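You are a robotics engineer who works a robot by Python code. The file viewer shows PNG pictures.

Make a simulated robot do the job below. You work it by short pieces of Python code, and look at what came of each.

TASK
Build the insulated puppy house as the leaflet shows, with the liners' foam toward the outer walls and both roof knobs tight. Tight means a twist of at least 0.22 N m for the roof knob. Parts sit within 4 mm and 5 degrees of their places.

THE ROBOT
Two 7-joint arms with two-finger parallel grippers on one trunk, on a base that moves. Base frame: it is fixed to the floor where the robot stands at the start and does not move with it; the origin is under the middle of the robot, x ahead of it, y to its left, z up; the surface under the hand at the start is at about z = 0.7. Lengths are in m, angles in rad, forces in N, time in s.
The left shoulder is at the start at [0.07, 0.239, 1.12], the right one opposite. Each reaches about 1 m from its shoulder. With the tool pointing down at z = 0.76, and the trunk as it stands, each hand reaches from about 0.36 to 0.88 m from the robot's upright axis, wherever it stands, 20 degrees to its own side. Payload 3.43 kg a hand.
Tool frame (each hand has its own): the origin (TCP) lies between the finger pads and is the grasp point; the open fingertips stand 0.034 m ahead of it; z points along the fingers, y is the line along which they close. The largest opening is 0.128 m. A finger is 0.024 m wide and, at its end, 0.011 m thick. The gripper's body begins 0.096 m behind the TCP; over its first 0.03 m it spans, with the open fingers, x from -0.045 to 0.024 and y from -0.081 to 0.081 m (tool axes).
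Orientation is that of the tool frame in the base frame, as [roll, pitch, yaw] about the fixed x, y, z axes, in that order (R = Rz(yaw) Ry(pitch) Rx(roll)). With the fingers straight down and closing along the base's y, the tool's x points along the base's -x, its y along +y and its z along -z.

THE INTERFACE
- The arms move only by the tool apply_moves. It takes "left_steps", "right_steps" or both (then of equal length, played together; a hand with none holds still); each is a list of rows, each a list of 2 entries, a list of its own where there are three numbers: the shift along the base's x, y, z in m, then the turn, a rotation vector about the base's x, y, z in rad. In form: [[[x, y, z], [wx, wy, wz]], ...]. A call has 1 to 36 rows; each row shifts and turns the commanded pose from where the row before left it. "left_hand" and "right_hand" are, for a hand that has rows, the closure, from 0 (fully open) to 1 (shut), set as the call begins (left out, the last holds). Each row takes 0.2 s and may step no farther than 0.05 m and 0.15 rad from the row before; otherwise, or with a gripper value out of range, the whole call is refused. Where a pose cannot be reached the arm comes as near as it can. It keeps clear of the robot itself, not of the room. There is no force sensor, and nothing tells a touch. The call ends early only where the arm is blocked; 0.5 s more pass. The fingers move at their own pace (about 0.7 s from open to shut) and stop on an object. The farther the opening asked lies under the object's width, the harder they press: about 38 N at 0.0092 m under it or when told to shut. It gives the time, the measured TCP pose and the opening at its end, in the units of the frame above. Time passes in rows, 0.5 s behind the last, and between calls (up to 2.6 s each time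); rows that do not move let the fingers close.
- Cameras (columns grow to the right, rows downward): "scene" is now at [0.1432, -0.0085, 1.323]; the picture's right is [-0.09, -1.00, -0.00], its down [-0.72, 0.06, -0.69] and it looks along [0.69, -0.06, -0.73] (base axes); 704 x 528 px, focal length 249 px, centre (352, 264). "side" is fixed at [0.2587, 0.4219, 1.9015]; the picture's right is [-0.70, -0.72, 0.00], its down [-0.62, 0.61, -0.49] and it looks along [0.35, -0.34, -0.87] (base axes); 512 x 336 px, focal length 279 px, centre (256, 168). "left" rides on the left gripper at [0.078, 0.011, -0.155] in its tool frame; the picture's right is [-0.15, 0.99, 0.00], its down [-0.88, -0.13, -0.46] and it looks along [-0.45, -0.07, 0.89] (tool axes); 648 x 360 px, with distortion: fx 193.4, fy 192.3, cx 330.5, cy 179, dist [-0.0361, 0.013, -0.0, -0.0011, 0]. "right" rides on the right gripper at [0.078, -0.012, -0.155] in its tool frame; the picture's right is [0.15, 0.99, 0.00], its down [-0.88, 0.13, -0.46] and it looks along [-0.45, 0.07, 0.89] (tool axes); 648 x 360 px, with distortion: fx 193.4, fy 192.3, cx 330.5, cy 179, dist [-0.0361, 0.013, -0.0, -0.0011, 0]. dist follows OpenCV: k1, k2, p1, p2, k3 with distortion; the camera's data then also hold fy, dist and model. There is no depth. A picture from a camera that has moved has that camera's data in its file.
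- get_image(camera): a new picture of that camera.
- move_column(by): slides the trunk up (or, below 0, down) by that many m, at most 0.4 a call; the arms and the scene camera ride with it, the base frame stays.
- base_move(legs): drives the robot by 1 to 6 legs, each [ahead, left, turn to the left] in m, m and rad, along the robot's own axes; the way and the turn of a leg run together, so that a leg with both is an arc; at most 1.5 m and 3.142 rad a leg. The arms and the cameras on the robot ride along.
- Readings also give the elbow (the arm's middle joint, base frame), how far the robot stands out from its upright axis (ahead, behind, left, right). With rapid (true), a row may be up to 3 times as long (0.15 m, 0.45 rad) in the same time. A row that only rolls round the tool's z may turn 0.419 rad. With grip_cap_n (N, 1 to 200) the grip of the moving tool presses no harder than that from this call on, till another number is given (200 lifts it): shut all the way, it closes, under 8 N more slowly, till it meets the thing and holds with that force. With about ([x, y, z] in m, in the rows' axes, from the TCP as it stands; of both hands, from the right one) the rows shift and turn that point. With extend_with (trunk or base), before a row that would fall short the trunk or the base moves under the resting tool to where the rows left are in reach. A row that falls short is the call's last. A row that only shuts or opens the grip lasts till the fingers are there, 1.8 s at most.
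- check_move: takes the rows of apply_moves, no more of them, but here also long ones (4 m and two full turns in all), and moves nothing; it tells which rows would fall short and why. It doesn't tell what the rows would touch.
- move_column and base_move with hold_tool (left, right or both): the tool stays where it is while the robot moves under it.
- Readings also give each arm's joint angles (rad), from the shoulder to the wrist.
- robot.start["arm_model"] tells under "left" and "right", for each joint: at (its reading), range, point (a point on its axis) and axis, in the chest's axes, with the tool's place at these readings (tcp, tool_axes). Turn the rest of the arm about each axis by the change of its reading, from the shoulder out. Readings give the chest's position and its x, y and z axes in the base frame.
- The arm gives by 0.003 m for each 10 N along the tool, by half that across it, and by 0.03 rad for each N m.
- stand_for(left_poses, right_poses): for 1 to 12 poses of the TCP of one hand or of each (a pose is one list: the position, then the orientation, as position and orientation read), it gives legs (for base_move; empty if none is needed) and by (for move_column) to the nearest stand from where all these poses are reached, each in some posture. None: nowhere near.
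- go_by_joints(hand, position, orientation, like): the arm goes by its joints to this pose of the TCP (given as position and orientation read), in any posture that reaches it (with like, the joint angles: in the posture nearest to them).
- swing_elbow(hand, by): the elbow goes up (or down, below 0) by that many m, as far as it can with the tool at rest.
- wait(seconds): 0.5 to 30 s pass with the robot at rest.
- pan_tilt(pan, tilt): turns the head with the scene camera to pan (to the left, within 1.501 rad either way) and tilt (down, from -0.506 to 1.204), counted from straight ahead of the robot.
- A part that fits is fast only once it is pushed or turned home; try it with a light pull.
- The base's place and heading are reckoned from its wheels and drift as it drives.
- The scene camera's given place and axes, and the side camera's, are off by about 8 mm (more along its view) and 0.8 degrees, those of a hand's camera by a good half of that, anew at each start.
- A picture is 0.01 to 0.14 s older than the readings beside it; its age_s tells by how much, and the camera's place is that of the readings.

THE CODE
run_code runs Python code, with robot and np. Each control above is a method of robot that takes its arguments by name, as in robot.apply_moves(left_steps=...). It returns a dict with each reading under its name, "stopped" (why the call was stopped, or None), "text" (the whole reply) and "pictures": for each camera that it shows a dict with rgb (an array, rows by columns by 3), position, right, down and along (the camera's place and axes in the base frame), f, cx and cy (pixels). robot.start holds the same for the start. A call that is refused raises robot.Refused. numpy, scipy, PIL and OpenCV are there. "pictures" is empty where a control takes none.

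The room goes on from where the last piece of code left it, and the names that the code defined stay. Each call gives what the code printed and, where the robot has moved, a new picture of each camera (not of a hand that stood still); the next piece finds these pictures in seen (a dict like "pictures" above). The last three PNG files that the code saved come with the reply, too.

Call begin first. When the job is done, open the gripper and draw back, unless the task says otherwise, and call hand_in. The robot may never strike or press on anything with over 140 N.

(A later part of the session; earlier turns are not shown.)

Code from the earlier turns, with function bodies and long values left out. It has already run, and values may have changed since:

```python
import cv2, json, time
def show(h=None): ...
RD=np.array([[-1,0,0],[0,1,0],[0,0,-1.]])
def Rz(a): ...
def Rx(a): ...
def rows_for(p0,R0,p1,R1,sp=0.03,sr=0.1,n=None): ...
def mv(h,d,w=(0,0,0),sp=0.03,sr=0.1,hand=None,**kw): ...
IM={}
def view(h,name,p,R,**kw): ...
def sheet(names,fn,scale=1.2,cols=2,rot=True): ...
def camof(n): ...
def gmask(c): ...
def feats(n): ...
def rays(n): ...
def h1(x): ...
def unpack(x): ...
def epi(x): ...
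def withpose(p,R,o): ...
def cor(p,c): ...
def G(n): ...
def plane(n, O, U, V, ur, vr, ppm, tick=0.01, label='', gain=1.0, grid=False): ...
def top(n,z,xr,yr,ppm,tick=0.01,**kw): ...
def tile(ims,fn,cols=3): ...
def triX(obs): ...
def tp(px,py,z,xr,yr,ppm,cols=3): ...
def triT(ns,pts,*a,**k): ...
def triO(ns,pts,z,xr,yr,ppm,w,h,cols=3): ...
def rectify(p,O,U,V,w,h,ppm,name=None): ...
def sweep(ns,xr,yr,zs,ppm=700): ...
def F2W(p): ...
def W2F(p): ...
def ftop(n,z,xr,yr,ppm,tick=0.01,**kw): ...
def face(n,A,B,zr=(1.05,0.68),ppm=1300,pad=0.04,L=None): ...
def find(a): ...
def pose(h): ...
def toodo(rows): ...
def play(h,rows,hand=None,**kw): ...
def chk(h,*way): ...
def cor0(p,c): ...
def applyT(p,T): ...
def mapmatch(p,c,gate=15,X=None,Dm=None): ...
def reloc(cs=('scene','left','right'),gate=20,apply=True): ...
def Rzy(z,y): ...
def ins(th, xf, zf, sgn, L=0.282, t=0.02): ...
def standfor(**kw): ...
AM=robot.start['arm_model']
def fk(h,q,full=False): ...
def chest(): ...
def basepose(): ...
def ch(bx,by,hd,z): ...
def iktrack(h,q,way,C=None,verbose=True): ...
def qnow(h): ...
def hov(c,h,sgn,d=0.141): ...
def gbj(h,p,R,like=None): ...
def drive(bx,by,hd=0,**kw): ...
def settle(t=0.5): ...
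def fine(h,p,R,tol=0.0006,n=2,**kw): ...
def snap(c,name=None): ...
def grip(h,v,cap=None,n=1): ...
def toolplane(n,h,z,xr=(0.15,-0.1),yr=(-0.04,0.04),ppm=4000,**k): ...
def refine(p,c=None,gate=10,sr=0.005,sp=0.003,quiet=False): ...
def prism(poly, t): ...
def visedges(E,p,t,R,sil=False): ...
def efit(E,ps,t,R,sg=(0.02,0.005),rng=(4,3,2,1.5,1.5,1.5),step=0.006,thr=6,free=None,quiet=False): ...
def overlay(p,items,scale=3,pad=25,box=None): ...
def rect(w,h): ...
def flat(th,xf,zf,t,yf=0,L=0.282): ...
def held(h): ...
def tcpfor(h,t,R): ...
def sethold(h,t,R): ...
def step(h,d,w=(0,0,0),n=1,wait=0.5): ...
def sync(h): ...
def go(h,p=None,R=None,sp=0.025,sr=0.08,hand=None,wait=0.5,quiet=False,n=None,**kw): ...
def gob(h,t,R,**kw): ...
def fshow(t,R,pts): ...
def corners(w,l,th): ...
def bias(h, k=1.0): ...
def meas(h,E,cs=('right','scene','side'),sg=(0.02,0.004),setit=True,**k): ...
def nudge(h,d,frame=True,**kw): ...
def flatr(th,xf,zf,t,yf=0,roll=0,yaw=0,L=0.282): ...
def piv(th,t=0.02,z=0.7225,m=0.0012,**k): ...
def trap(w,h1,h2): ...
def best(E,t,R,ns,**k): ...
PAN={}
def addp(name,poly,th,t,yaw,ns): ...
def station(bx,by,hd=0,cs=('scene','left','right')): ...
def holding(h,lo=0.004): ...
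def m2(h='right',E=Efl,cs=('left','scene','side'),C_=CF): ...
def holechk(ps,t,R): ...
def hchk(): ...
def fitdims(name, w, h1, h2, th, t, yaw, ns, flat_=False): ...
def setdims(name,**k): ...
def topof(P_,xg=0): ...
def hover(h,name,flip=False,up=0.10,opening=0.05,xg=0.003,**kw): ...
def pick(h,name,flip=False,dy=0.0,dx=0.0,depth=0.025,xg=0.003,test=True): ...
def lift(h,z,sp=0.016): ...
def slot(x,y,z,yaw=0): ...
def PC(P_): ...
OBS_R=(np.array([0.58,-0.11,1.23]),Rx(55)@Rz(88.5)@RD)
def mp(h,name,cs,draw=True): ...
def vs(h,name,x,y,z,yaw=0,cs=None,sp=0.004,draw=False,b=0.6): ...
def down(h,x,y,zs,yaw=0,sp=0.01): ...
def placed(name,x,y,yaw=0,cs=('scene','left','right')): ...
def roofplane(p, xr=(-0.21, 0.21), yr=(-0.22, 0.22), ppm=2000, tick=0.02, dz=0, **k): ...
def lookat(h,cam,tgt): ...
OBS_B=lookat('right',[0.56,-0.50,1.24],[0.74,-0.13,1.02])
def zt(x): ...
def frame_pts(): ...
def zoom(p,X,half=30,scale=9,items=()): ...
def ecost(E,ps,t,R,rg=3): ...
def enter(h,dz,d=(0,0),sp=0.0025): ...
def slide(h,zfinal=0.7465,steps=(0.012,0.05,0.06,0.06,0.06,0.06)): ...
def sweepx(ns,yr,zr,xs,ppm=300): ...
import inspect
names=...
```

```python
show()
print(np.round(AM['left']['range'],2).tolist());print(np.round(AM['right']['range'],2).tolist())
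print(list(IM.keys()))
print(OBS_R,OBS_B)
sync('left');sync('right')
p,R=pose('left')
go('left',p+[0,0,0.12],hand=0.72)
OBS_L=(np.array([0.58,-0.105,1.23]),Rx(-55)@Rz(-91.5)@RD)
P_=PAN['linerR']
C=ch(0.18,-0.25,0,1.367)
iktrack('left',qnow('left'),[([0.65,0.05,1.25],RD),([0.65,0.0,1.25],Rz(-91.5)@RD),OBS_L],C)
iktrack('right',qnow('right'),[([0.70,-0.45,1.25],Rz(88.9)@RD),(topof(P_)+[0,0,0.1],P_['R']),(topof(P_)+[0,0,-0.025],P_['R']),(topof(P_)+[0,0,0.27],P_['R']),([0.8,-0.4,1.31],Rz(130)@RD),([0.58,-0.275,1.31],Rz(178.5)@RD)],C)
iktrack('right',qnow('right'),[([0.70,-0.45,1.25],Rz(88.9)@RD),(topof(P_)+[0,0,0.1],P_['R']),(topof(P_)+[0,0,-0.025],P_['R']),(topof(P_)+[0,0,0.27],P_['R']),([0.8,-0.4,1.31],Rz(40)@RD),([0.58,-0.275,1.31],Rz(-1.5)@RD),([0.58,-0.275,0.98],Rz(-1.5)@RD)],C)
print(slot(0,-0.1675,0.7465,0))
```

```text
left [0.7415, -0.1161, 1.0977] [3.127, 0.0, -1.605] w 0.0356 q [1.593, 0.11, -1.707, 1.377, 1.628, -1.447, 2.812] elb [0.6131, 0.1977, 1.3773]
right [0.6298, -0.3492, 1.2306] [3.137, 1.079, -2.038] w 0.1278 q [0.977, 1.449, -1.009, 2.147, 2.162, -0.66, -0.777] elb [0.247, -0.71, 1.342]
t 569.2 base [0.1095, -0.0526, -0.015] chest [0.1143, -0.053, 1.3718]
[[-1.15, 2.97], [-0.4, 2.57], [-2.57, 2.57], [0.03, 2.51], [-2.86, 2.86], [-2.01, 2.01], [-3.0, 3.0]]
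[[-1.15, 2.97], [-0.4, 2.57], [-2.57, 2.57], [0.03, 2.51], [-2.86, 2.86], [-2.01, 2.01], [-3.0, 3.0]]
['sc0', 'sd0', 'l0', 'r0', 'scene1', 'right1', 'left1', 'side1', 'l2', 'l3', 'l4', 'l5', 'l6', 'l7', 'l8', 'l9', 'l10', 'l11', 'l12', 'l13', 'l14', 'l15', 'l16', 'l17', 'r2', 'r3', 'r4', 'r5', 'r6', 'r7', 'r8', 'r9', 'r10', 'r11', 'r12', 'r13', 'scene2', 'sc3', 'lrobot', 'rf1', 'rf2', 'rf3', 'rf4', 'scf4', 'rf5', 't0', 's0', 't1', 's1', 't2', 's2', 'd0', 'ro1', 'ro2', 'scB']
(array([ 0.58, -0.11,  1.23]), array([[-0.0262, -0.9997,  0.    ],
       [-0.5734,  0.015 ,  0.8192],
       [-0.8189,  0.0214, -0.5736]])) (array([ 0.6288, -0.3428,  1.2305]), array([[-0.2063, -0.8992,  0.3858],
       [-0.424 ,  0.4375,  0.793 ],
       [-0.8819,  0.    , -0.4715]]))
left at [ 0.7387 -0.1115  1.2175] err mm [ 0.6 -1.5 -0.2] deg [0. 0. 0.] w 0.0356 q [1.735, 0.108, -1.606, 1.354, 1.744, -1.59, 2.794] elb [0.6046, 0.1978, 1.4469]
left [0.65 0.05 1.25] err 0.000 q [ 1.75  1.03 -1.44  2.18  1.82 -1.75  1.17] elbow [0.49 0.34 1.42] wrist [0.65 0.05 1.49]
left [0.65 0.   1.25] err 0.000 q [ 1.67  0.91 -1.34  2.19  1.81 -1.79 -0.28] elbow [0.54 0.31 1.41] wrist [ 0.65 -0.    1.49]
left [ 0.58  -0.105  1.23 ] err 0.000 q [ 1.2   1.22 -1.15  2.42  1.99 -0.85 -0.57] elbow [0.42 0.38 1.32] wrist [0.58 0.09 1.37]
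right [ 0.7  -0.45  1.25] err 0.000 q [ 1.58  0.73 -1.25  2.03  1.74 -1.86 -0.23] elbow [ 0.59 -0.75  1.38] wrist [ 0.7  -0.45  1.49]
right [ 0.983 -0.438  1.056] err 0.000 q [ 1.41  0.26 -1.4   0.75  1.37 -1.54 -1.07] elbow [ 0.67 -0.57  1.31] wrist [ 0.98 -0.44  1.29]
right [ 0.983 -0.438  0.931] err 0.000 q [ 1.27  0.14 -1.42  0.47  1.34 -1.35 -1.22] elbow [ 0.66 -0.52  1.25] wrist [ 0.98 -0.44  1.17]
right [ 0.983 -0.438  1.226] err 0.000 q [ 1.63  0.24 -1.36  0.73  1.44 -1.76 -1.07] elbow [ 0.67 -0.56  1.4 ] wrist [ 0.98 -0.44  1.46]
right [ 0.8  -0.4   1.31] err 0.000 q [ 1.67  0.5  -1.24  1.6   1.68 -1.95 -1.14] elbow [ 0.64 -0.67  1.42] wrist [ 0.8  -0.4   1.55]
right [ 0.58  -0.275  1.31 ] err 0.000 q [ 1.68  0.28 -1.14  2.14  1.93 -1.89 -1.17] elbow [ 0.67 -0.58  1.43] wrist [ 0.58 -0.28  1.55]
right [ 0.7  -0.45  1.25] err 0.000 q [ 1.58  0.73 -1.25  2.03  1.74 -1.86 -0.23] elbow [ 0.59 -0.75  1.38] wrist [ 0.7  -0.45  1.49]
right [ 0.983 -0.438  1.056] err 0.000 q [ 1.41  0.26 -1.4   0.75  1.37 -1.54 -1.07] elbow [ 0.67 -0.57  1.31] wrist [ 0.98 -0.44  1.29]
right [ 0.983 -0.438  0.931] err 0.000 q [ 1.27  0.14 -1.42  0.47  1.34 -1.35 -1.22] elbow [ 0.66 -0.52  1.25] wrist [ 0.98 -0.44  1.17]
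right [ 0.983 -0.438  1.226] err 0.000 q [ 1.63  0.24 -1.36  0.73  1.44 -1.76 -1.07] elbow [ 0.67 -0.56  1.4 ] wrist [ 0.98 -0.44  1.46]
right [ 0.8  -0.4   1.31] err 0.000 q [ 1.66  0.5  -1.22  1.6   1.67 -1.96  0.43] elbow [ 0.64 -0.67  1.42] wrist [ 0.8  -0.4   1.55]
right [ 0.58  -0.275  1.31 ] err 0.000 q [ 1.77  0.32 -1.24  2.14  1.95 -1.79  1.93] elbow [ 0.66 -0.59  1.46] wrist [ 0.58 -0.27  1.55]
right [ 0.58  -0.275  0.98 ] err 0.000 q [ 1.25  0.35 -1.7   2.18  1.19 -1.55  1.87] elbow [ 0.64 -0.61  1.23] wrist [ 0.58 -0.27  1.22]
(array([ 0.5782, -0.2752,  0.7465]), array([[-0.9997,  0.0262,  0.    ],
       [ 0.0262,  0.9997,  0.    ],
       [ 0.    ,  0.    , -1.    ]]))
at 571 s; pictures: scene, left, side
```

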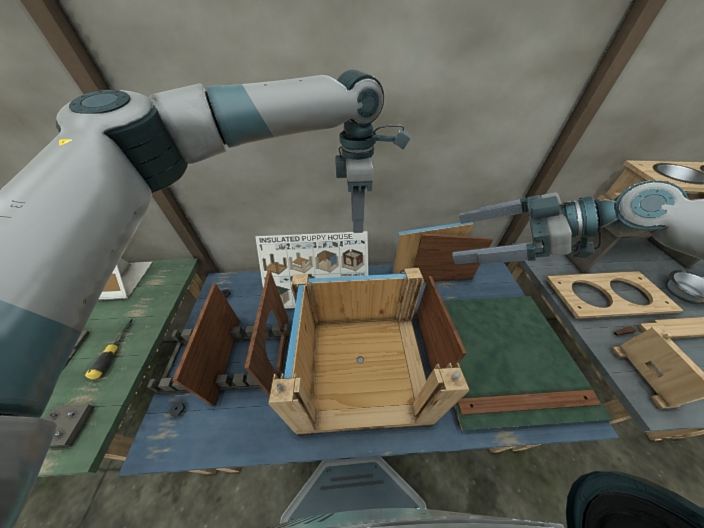

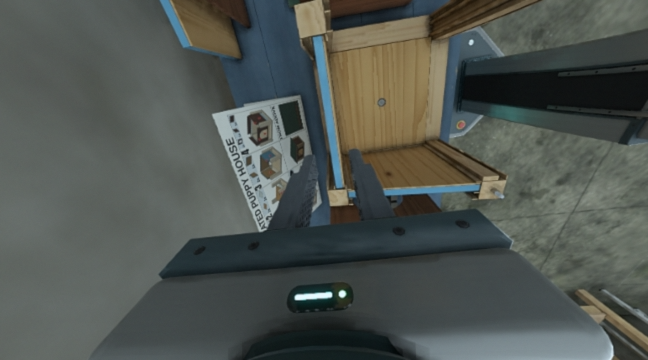

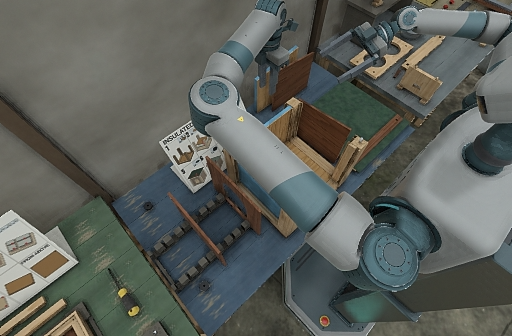

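```python
go('left',[0.62,0.12,1.25],RD,sp=0.03,sr=0.14,wait=0,quiet=True)
go('left',[0.56,0.15,1.25],Rz(-91.5)@RD,sp=0.03,sr=0.14,hand=0.0)
go('right',[0.66,-0.36,1.25],Rz(88.9)@RD,sp=0.03,sr=0.1,hand=0.73)
station(0.18,-0.25,0)
show()
```

```text
left at [0.561  0.1484 1.2501] err mm [ 1.  -1.6  0.1] deg [0.35 0.31 0.4 ] w 0.128 q [1.691, 0.796, -1.335, 2.232, 1.841, -1.777, -0.11] elb [0.5044, 0.4696, 1.4104]
right at [ 0.6581 -0.3583  1.2495] err mm [-1.9  1.7 -0.5] deg [-0.28  0.21  0.2 ] w 0.0348 q [1.583, 0.923, -1.279, 1.922, 1.682, -1.854, -0.546] elb [0.4549, -0.6168, 1.3939]
base [ 0.1751 -0.2538 -0.3691]
reloc n [193, 169, 24] med px 0.18 yaw deg 0.162 shift mm [-0.84  4.75]
reloc n [179, 156, 25] med px 0.16 yaw deg -0.010 shift mm [0.   0.05]
base [ 0.1746 -0.2501 -0.2166]
left [0.6379, -0.0626, 1.2487] [-3.134, -0.006, 1.541] w 0.128 q [1.67, 0.801, -1.347, 2.246, 1.815, -1.761, -0.106] elb [0.5784, 0.259, 1.419]
right [0.7311, -0.5732, 1.2495] [3.141, 0.002, -1.598] w 0.0348 q [1.581, 0.925, -1.278, 1.918, 1.682, -1.85, -0.55] elb [0.5232, -0.8224, 1.3911]
t 585.0 base [0.1774, -0.2556, -0.014] chest [0.1858, -0.2571, 1.3774]
at 585 s; pictures: scene, right, left, side
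```

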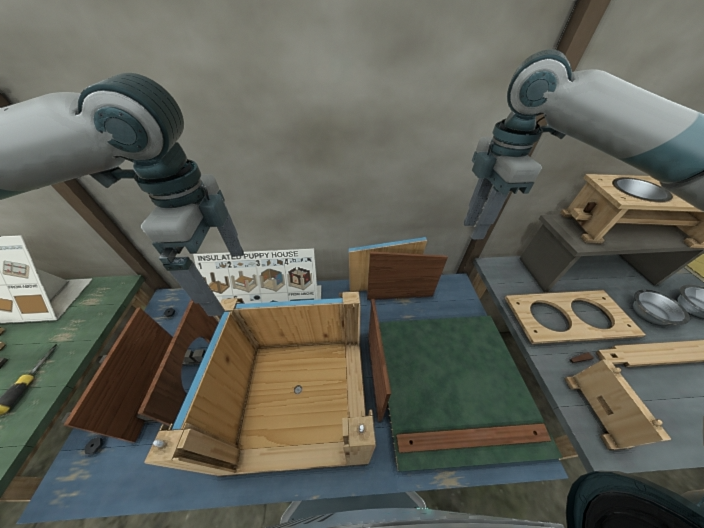

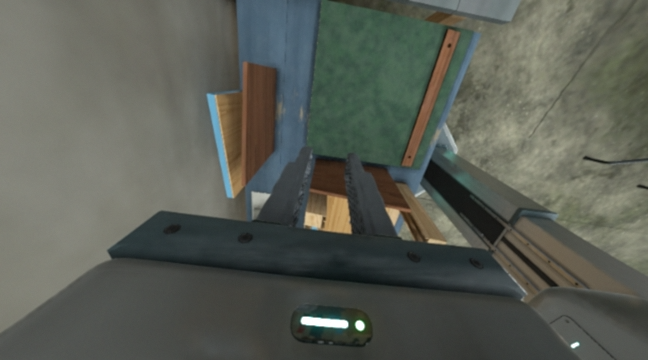

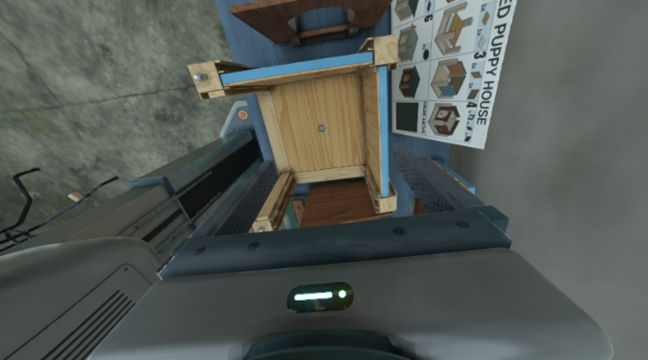

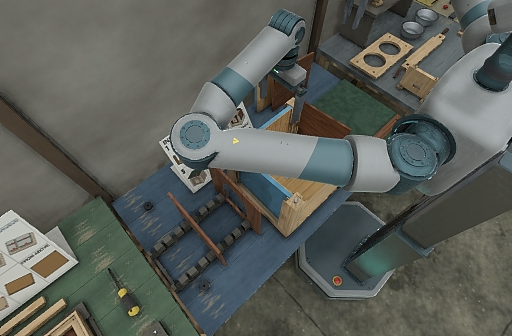

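```python
P_=PAN['linerR']
go('right',[0.90,-0.50,1.16],P_['R'],sp=0.02)
pa=refine(snap('right'))
go('right',[0.90,-0.40,1.10],P_['R'],sp=0.02)
pb=refine(snap('right'))
res=[]
for x in np.arange(1.03,1.22,0.01):
    A_=[]
    for p in (pa,pb):
        a=rectify(p,np.array([x,-0.35,1.22]),np.array([0,-1.,0]),np.array([0,0,-1.]),0.28,0.25,500).astype(np.float32).mean(2)
        a=cv2.GaussianBlur(a,(0,0),1.5)-cv2.GaussianBlur(a,(0,0),10);A_.append(a[10:-10,10:-10])
    res.append((round(x,3),round(float(np.corrcoef(A_[0].ravel(),A_[1].ravel())[0,1]),2)))
print(res)
tile([np.clip((rectify(p,np.array([1.09,-0.35,1.22]),np.array([0,-1.,0]),np.array([0,0,-1.]),0.28,0.25,2000).astype(float)-90)*3,0,255).astype(np.uint8) for p in (pa,pb)],'a.png',2)
```

```text
right at [ 0.901  -0.4991  1.16  ] err mm [ 1.   0.9 -0. ] deg [-0.03  0.19  0.2 ] w 0.0348 q [1.527, 0.569, -1.414, 1.309, 1.496, -1.686, -0.829] elb [0.6217, -0.7091, 1.3605]
refine right inl 11 / 16 rot [ 0.03 -0.01  0.09] pos [0.5 0.  0.3]
right at [ 0.9019 -0.3994  1.1004] err mm [1.9 0.6 0.4] deg [-0.03  0.19  0.2 ] w 0.0348 q [1.449, 0.401, -1.443, 1.271, 1.435, -1.609, -0.702] elb [0.6508, -0.6419, 1.3293]
refine: few 13
[(np.float64(1.03), -0.02), (np.float64(1.04), -0.0), (np.float64(1.05), -0.01), (np.float64(1.06), -0.01), (np.float64(1.07), -0.01), (np.float64(1.08), -0.01), (np.float64(1.09), 0.0), (np.float64(1.1), 0.01), (np.float64(1.11), 0.01), (np.float64(1.12), 0.0), (np.float64(1.13), 0.01), (np.float64(1.14), 0.02), (np.float64(1.15), 0.02), (np.float64(1.16), 0.01), (np.float64(1.17), 0.01), (np.float64(1.18), 0.01), (np.float64(1.19), 0.01), (np.float64(1.2), 0.01), (np.float64(1.21), 0.01)]
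at 591 s; pictures: scene, right, side, a.png
```

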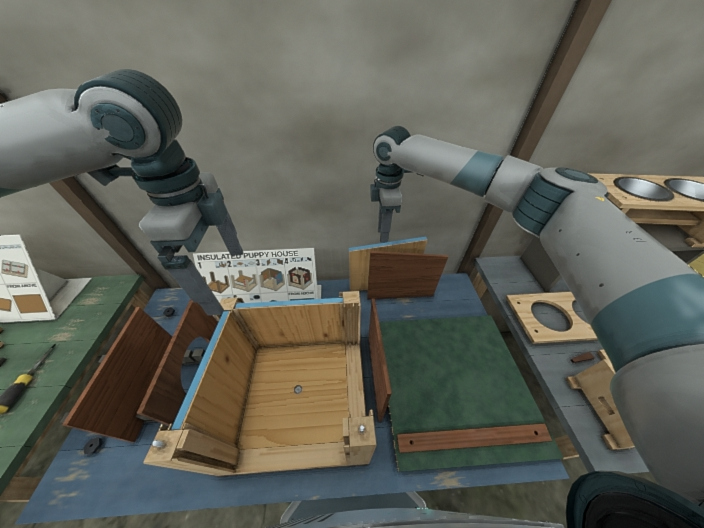

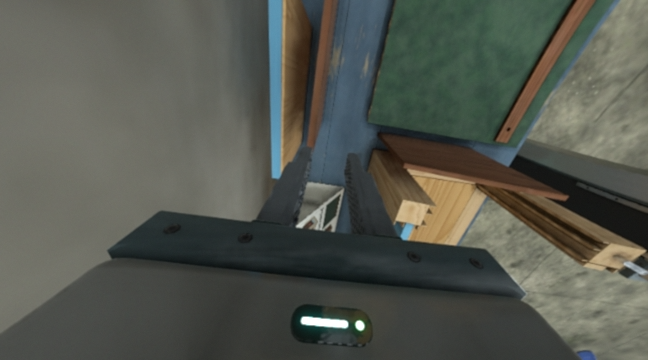

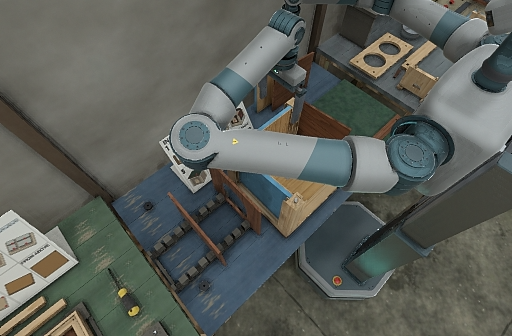

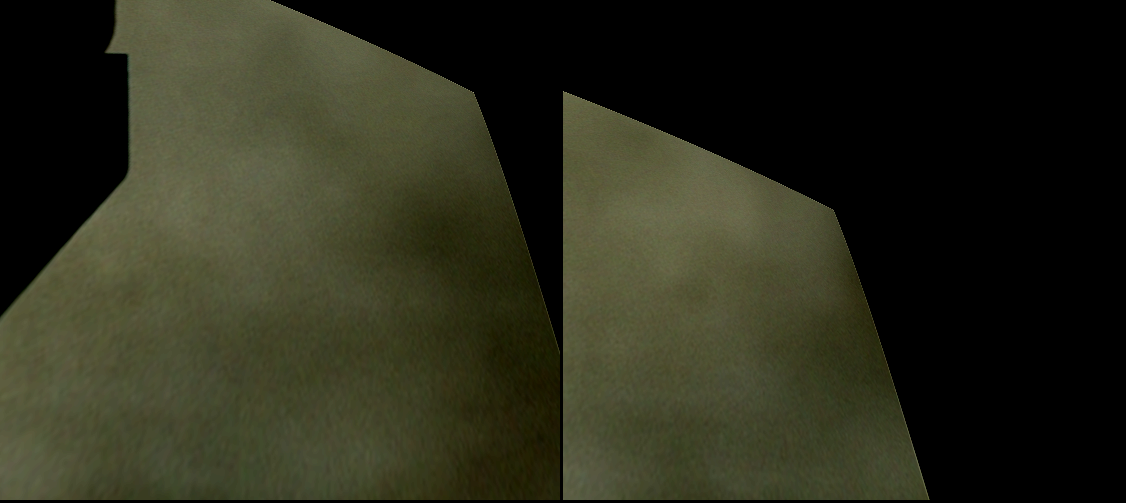

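```python
def wallimg(p,x,y0,z0,w,h,ppm=250):
    a=rectify(p,np.array([x,y0,z0]),np.array([0,-1.,0]),np.array([0,0,-1.]),w,h,ppm).astype(np.float32)
    g=a.mean(2);m=((g>70)&(g<175)&(a[...,0]-a[...,2]>3)&(a[...,0]-a[...,2]<22)).astype(np.uint8)
    m=cv2.erode(m,np.ones((5,5),np.uint8)).astype(np.float32)
    f=lambda s:cv2.GaussianBlur(g*m,(0,0),s)/np.maximum(cv2.GaussianBlur(m,(0,0),s),1e-3)
    return f(1.5)-f(9),m
ps_=snap('scene')
for nm_,(p1,p2),reg in (('scene',(ps_,IM['scB']),(0.2,1.35,0.8,0.45)),('hand',(pa,pb),(-0.2,1.22,0.45,0.45))):
    res=[]
    for x in np.arange(1.03,1.36,0.015):
        (a,m1),(b,m2)=wallimg(p1,x,*reg),wallimg(p2,x,*reg);m=(m1*m2)>0
        res.append('%.3f:%.2f'%(x,np.corrcoef(a[m],b[m])[0,1]))
    print(nm_,m.sum(),res)
tile([overlay(p,[(P_['E'],P_['t'],P_['R'])],3)[:,:640] for p in (pa,pb,ps_)],'a.png',3)
```

```text
scene 12595 ['1.030:0.62', '1.045:0.67', '1.060:0.66', '1.075:0.72', '1.090:0.75', '1.105:0.75', '1.120:0.71', '1.135:0.69', '1.150:0.67', '1.165:0.63', '1.180:0.59', '1.195:0.56', '1.210:0.55', '1.225:0.54', '1.240:0.52', '1.255:0.50', '1.270:0.48', '1.285:0.45', '1.300:0.42', '1.315:0.40', '1.330:0.38', '1.345:0.37', '1.360:0.35']
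hand 3897 ['1.030:0.63', '1.045:0.68', '1.060:0.78', '1.075:0.85', '1.090:0.89', '1.105:0.78', '1.120:0.72', '1.135:0.56', '1.150:0.47', '1.165:0.39', '1.180:0.35', '1.195:0.24', '1.210:0.09', '1.225:0.07', '1.240:0.11', '1.255:0.10', '1.270:0.11', '1.285:0.12', '1.300:0.18', '1.315:0.14', '1.330:0.13', '1.345:0.18', '1.360:0.21']
at 591 s; pictures: a.png
```

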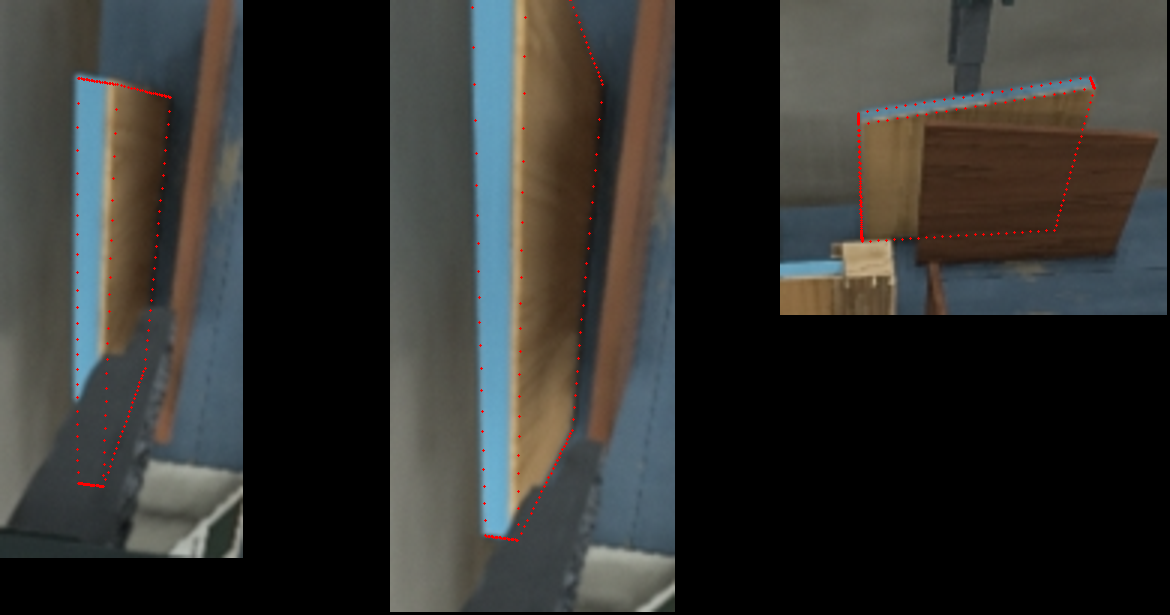

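```python
p=hover('right','linerR',False,up=0.10,opening=0.038,sp=0.012)
```

```text
right at [ 0.9817 -0.4416  1.0572] err mm [-0.7 -0.8  0.8] deg [-0.27 -0.26 -0.25] w 0.0377 q [1.417, 0.267, -1.435, 0.787, 1.391, -1.522, -1.038] elb [0.6607, -0.5864, 1.3167]
at 596 s; pictures: scene, right, side, a.png
```

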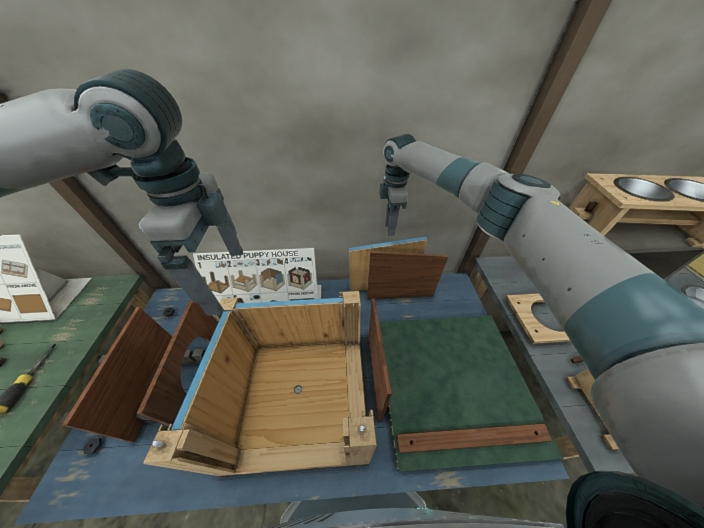

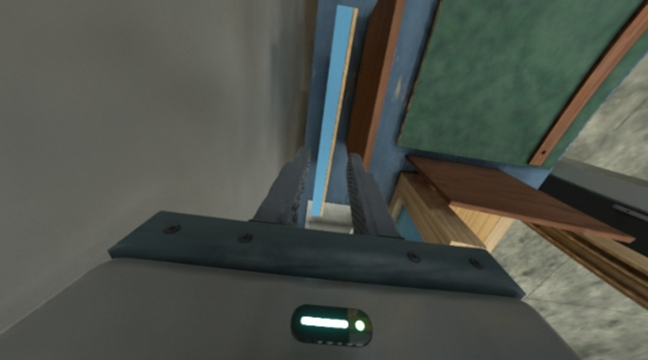

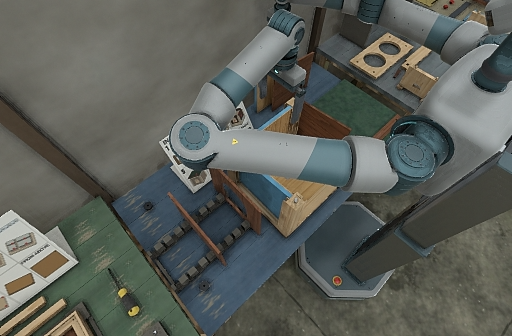

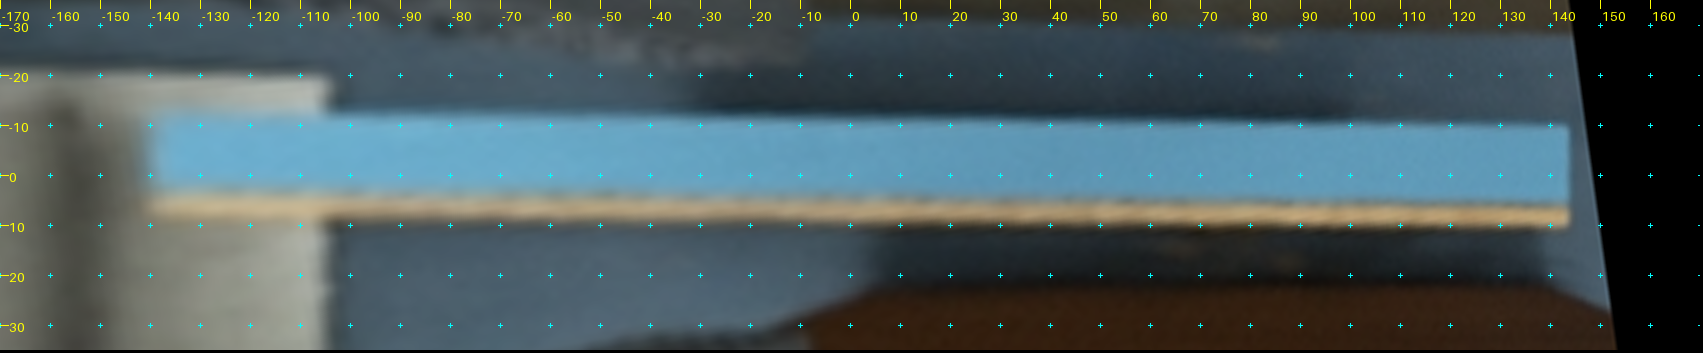

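```python
g,Rt=pick('right','linerR',False,dy=-0.0012,dx=0.0017)
```

```text
right at [ 0.9842 -0.4398  0.9314] err mm [ 0.1  2.6 -0. ] deg [-0.21  0.02 -0.31] w 0.0377 q [1.279, 0.134, -1.429, 0.475, 1.344, -1.353, -1.208] elb [0.66, -0.5331, 1.2471]
right width 0.0297 [ 0.9842 -0.4397  0.9313]
right width 0.0196 [ 0.9841 -0.4395  0.9318]
hold [  0.5   0.4 231.8] [-0.09  0.13  0.03]
at 606 s; pictures: scene, right, side
```

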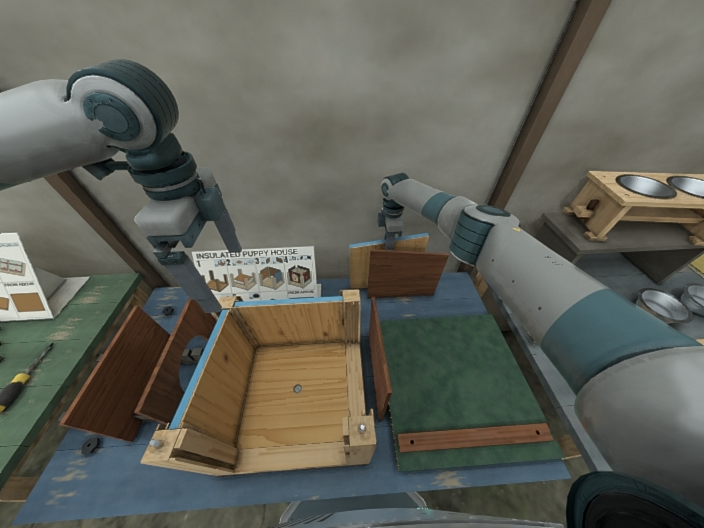

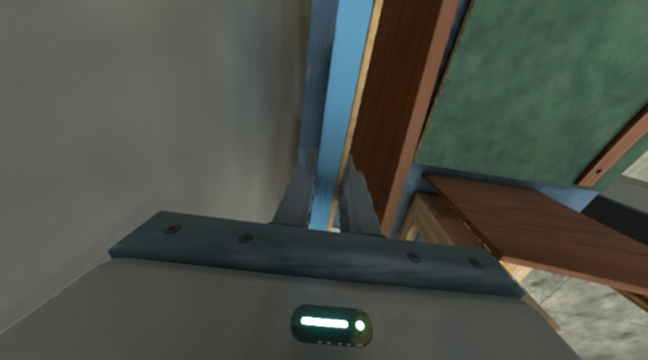

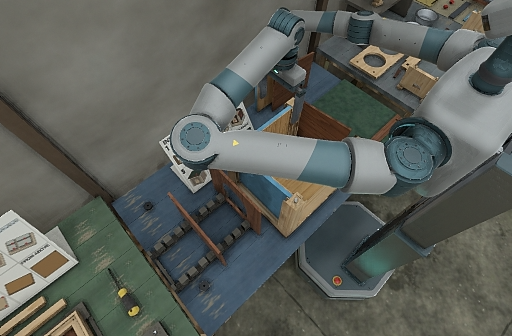

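```python
go('left',[0.58,0.02,1.25],sp=0.02,quiet=True,wait=0)
lift('right',1.245)
go('right',[0.86,-0.43,1.30],sp=0.016); holding('right')
go('right',[0.70,-0.36,1.312],Rz(20)@RD,sp=0.016,sr=0.07); holding('right')
gob('right',*slot(0.003,-0.1675,1.08,0),sp=0.016,sr=0.06); holding('right')
go('left',*OBS_L,sp=0.025,sr=0.1)
CS=('left','scene','side')
t,R,ps=mp('right','linerR',CS)
```

```text
right at [ 0.8579 -0.4312  1.3016] err mm [-2.1 -1.2  1.6] deg [ 0.13 -0.04  0.09] w 0.0196 q [1.756, 0.503, -1.428, 1.403, 1.689, -1.815, -0.632] elb [0.6277, -0.6827, 1.4519]
right at [ 0.7011 -0.3598  1.314 ] err mm [1.1 0.2 2. ] deg [-0.33 -0.36  0.04] w 0.0196 q [1.929, 0.532, -1.531, 1.908, 1.927, -1.677, 1.044] elb [0.6034, -0.6926, 1.5102]
right at [ 0.5832 -0.2742  1.3158] err mm [2.1 1.1 4. ] deg [-0.11 -0.15  0.01] w 0.0196 q [2.042, 0.351, -1.531, 2.129, 2.046, -1.513, 1.787] elb [0.6099, -0.6183, 1.5594]
left at [ 0.5813 -0.1066  1.2305] err mm [ 1.3 -1.6  0.5] deg [ 0.08 -0.08  0.11] w 0.128 q [1.222, 1.23, -1.166, 2.424, 1.983, -0.833, -0.565] elb [0.425, 0.3705, 1.3203]
refine: few 5
refine scene inl 120 / 161 rot [ 0.01  0.05 -0.01] pos [ 1.4  0.3 -0.4]
efit n [72, 168, 231] med px 0.15 change (body axes) deg [ 0.13  0.04 -0.17] mm [-1.5 -2.3  1.6] sd [0.07 0.11 0.07] [0.3 0.3 0.2]
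hold [ -1.   -2.  233.5] [ 0.04  0.18 -0.14]
botT [-133.9 -169.6 1082.1]
botS [ 148.1 -168.7 1082.6]
topT [-134.4 -168.4 1357.9]
topS [ 147.7 -167.7 1318.8]
at 630 s; pictures: scene, right, left, side, a.png
```

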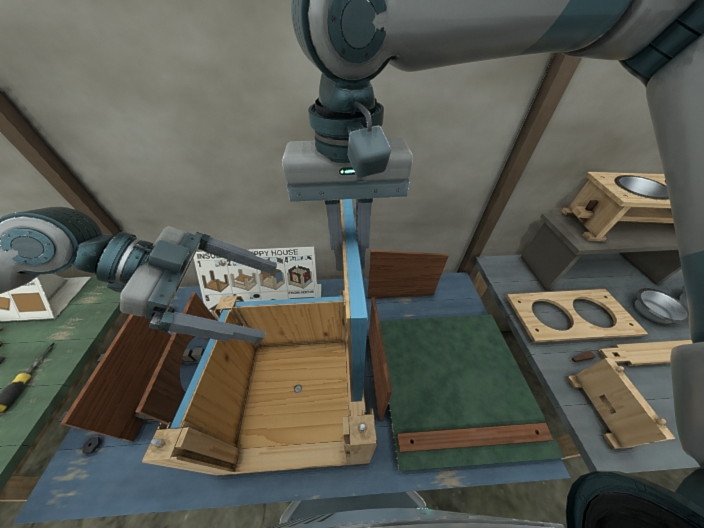

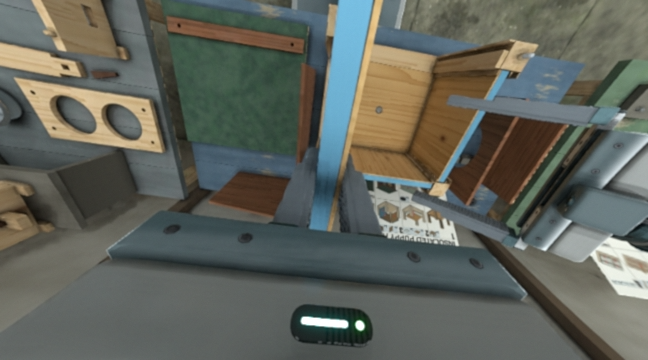

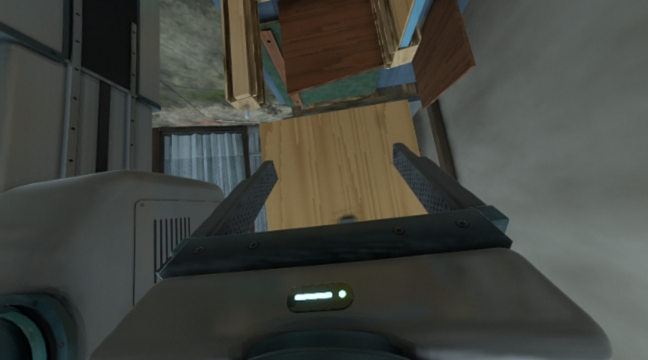

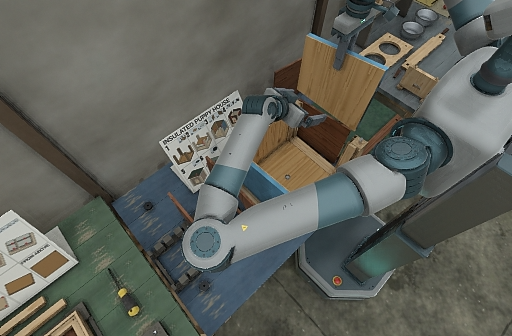

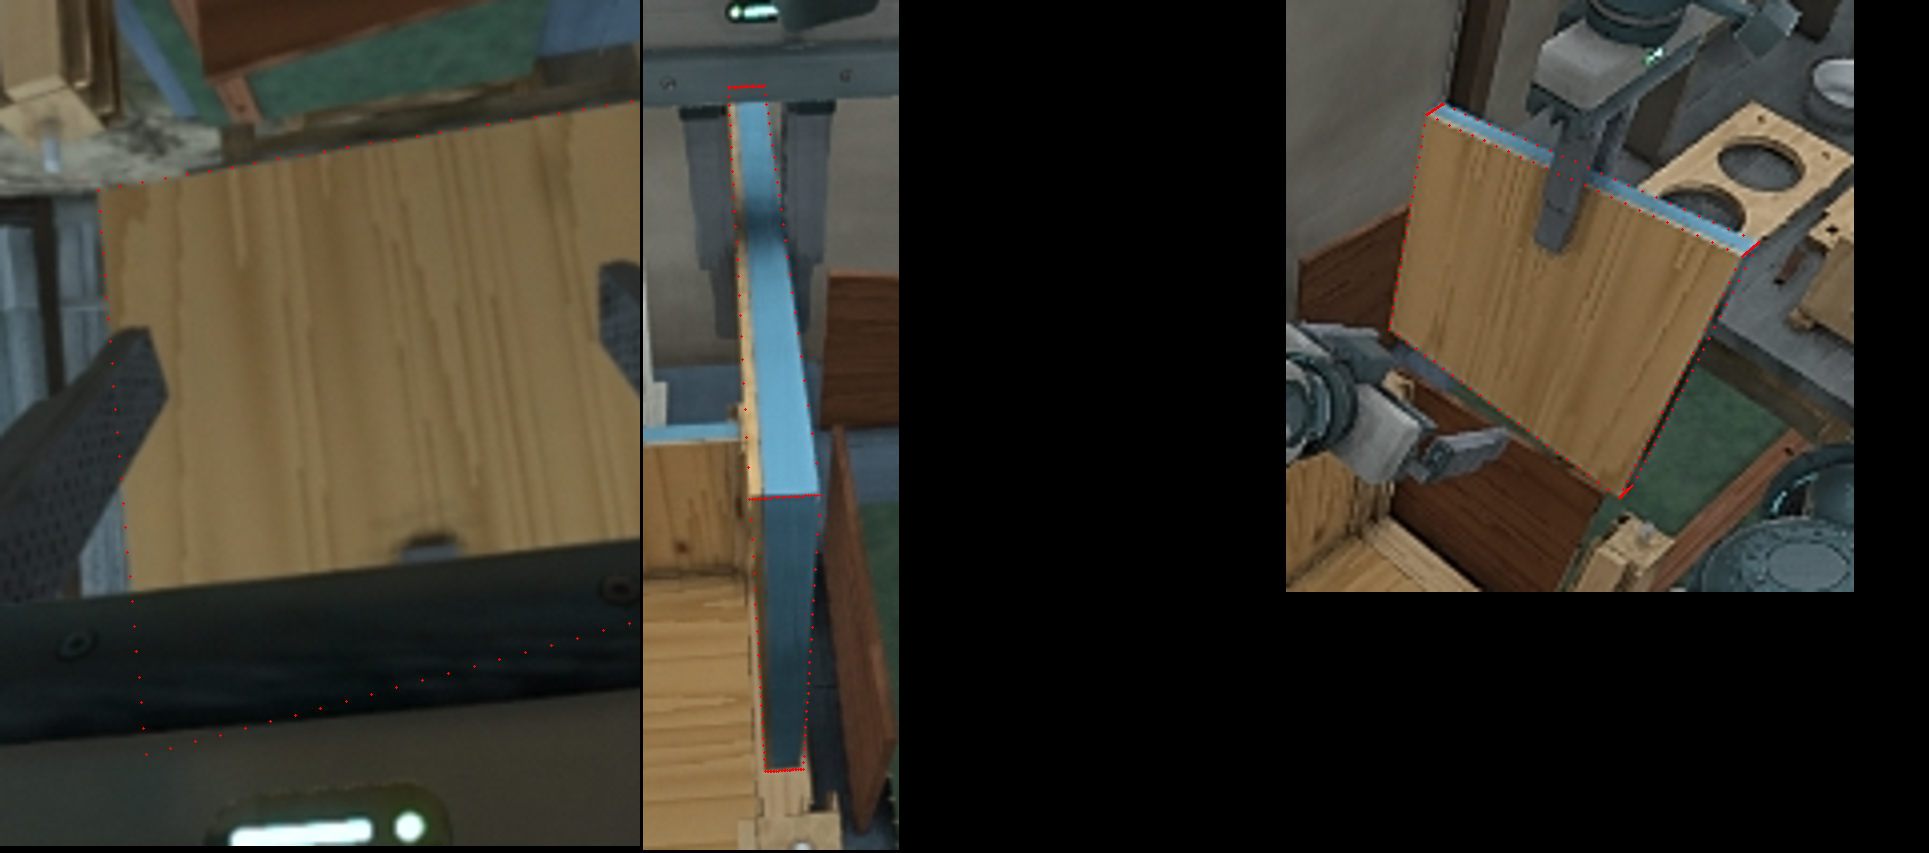

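```python
t,R,ps=vs('right','linerR',0.003,-0.1675,1.032,sp=0.008)
def posts(ps,name,t,R,pts,half=30,scale=9):
    E=PAN[name]['E']
    tile([zoom(p,F2W(X),half if p['cam']!='side' else 20,scale if p['cam']!='side' else 13,[(E,t,R)]) for X in pts for p in ps],'a.png',len(ps))
posts(ps,'linerR',t,R,[(-0.14,-0.17,1.025),(0.14,-0.17,1.0)])
```

```text
right at [ 0.5779 -0.2719  1.2649] err mm [-1.7  1.6 -0.5] deg [-0.3   0.01 -0.16] w 0.0196 q [1.984, 0.339, -1.597, 2.196, 1.95, -1.442, 1.852] elb [0.6265, -0.6162, 1.5354]
refine: few 4
refine scene inl 110 / 143 rot [ 0.    0.06 -0.02] pos [ 1.7  0.6 -0.5]
efit n [93, 167, 229] med px 0.20 change (body axes) deg [-0.16 -0.08  0.31] mm [-0.5  0.5 -1.3] sd [0.07 0.12 0.09] [0.3 0.3 0.3]
hold [ -1.5  -1.4 232.2] [-0.13  0.1   0.17]
botT [-139.3 -165.5 1032.6]
botS [ 142.7 -167.8 1032.9]
topT [-139.6 -164.8 1308.4]
topS [ 142.4 -167.2 1269.1]
at 633 s; pictures: scene, right, side, a.png
```

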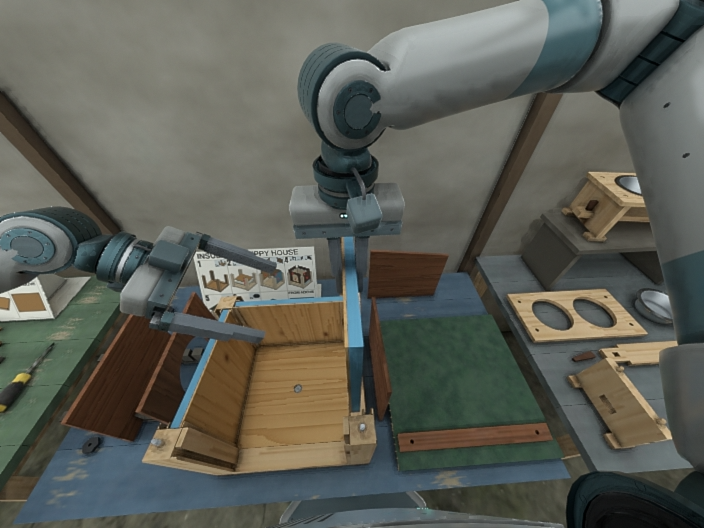

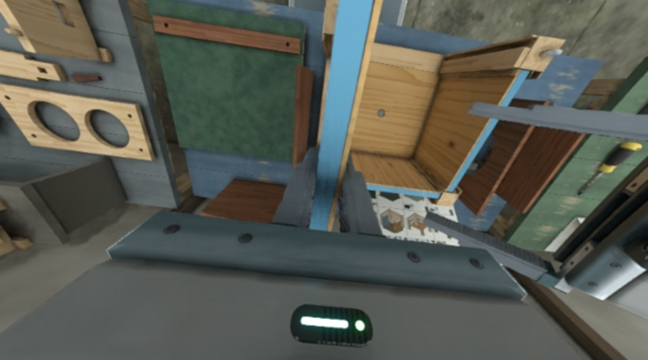

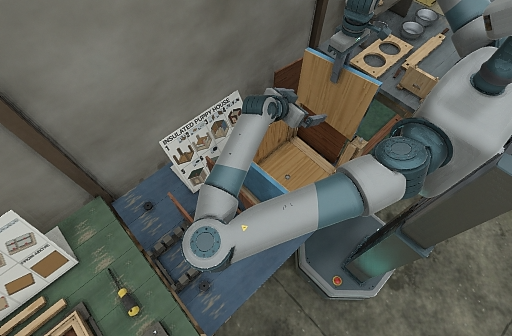

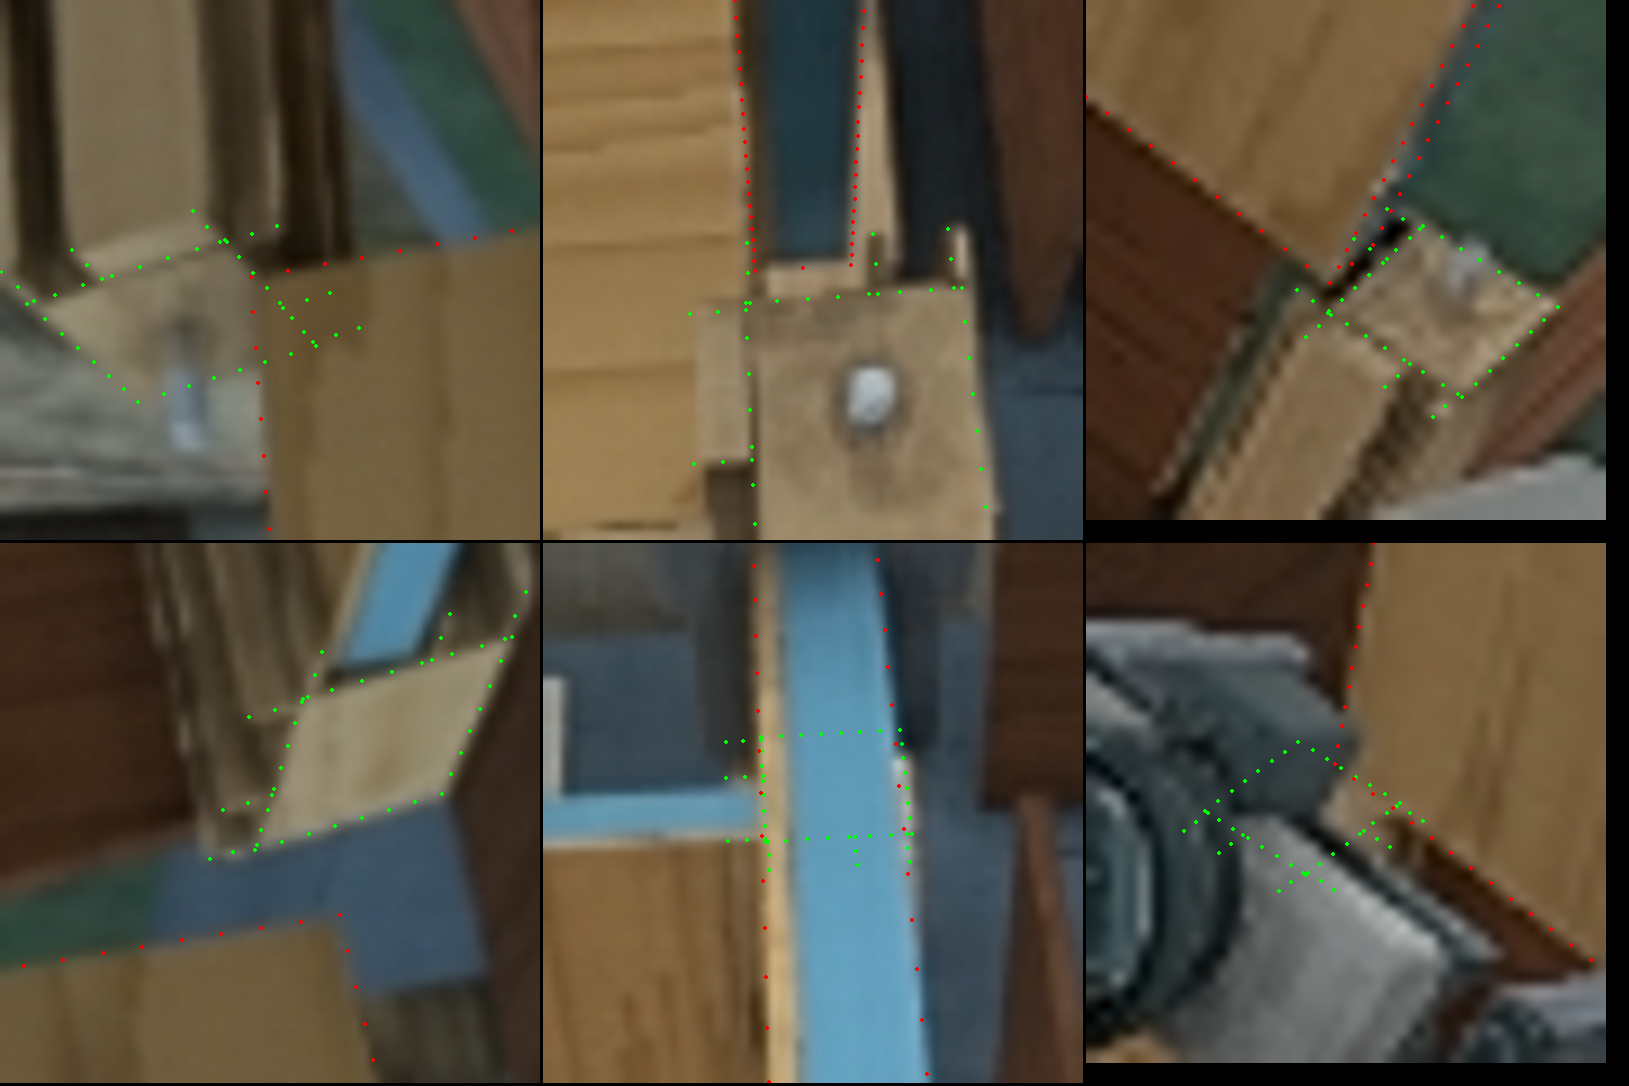

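```python
t,R,ps=vs('right','linerR',0.003,-0.1675,1.029)
posts(ps,'linerR',t,R,[(-0.14,-0.17,1.025),(0.14,-0.17,1.0)])
```

```text
right at [ 0.5794 -0.2721  1.2617] err mm [-0.   1.2  0.5] deg [ 0.09 -0.07  0.05] w 0.0196 q [1.976, 0.342, -1.602, 2.197, 1.939, -1.438, 1.843] elb [0.6231, -0.6198, 1.5336]
refine: few 4
refine scene inl 118 / 162 rot [ 0.01  0.05 -0.03] pos [ 1.3  0.7 -0.6]
efit n [98, 162, 234] med px 0.18 change (body axes) deg [0.01 0.06 0.09] mm [ 0.4 -0.3  1.4] sd [0.07 0.12 0.09] [0.3 0.3 0.3]
hold [ -1.   -1.7 233.5] [-0.12  0.17  0.25]
botT [-138.1 -166.1 1028.2]
botS [ 143.9 -166.2 1028.3]
topT [-138.1 -166.5 1304. ]
topS [ 143.9 -166.6 1264.5]
at 635 s; pictures: scene, right, side, a.png
```

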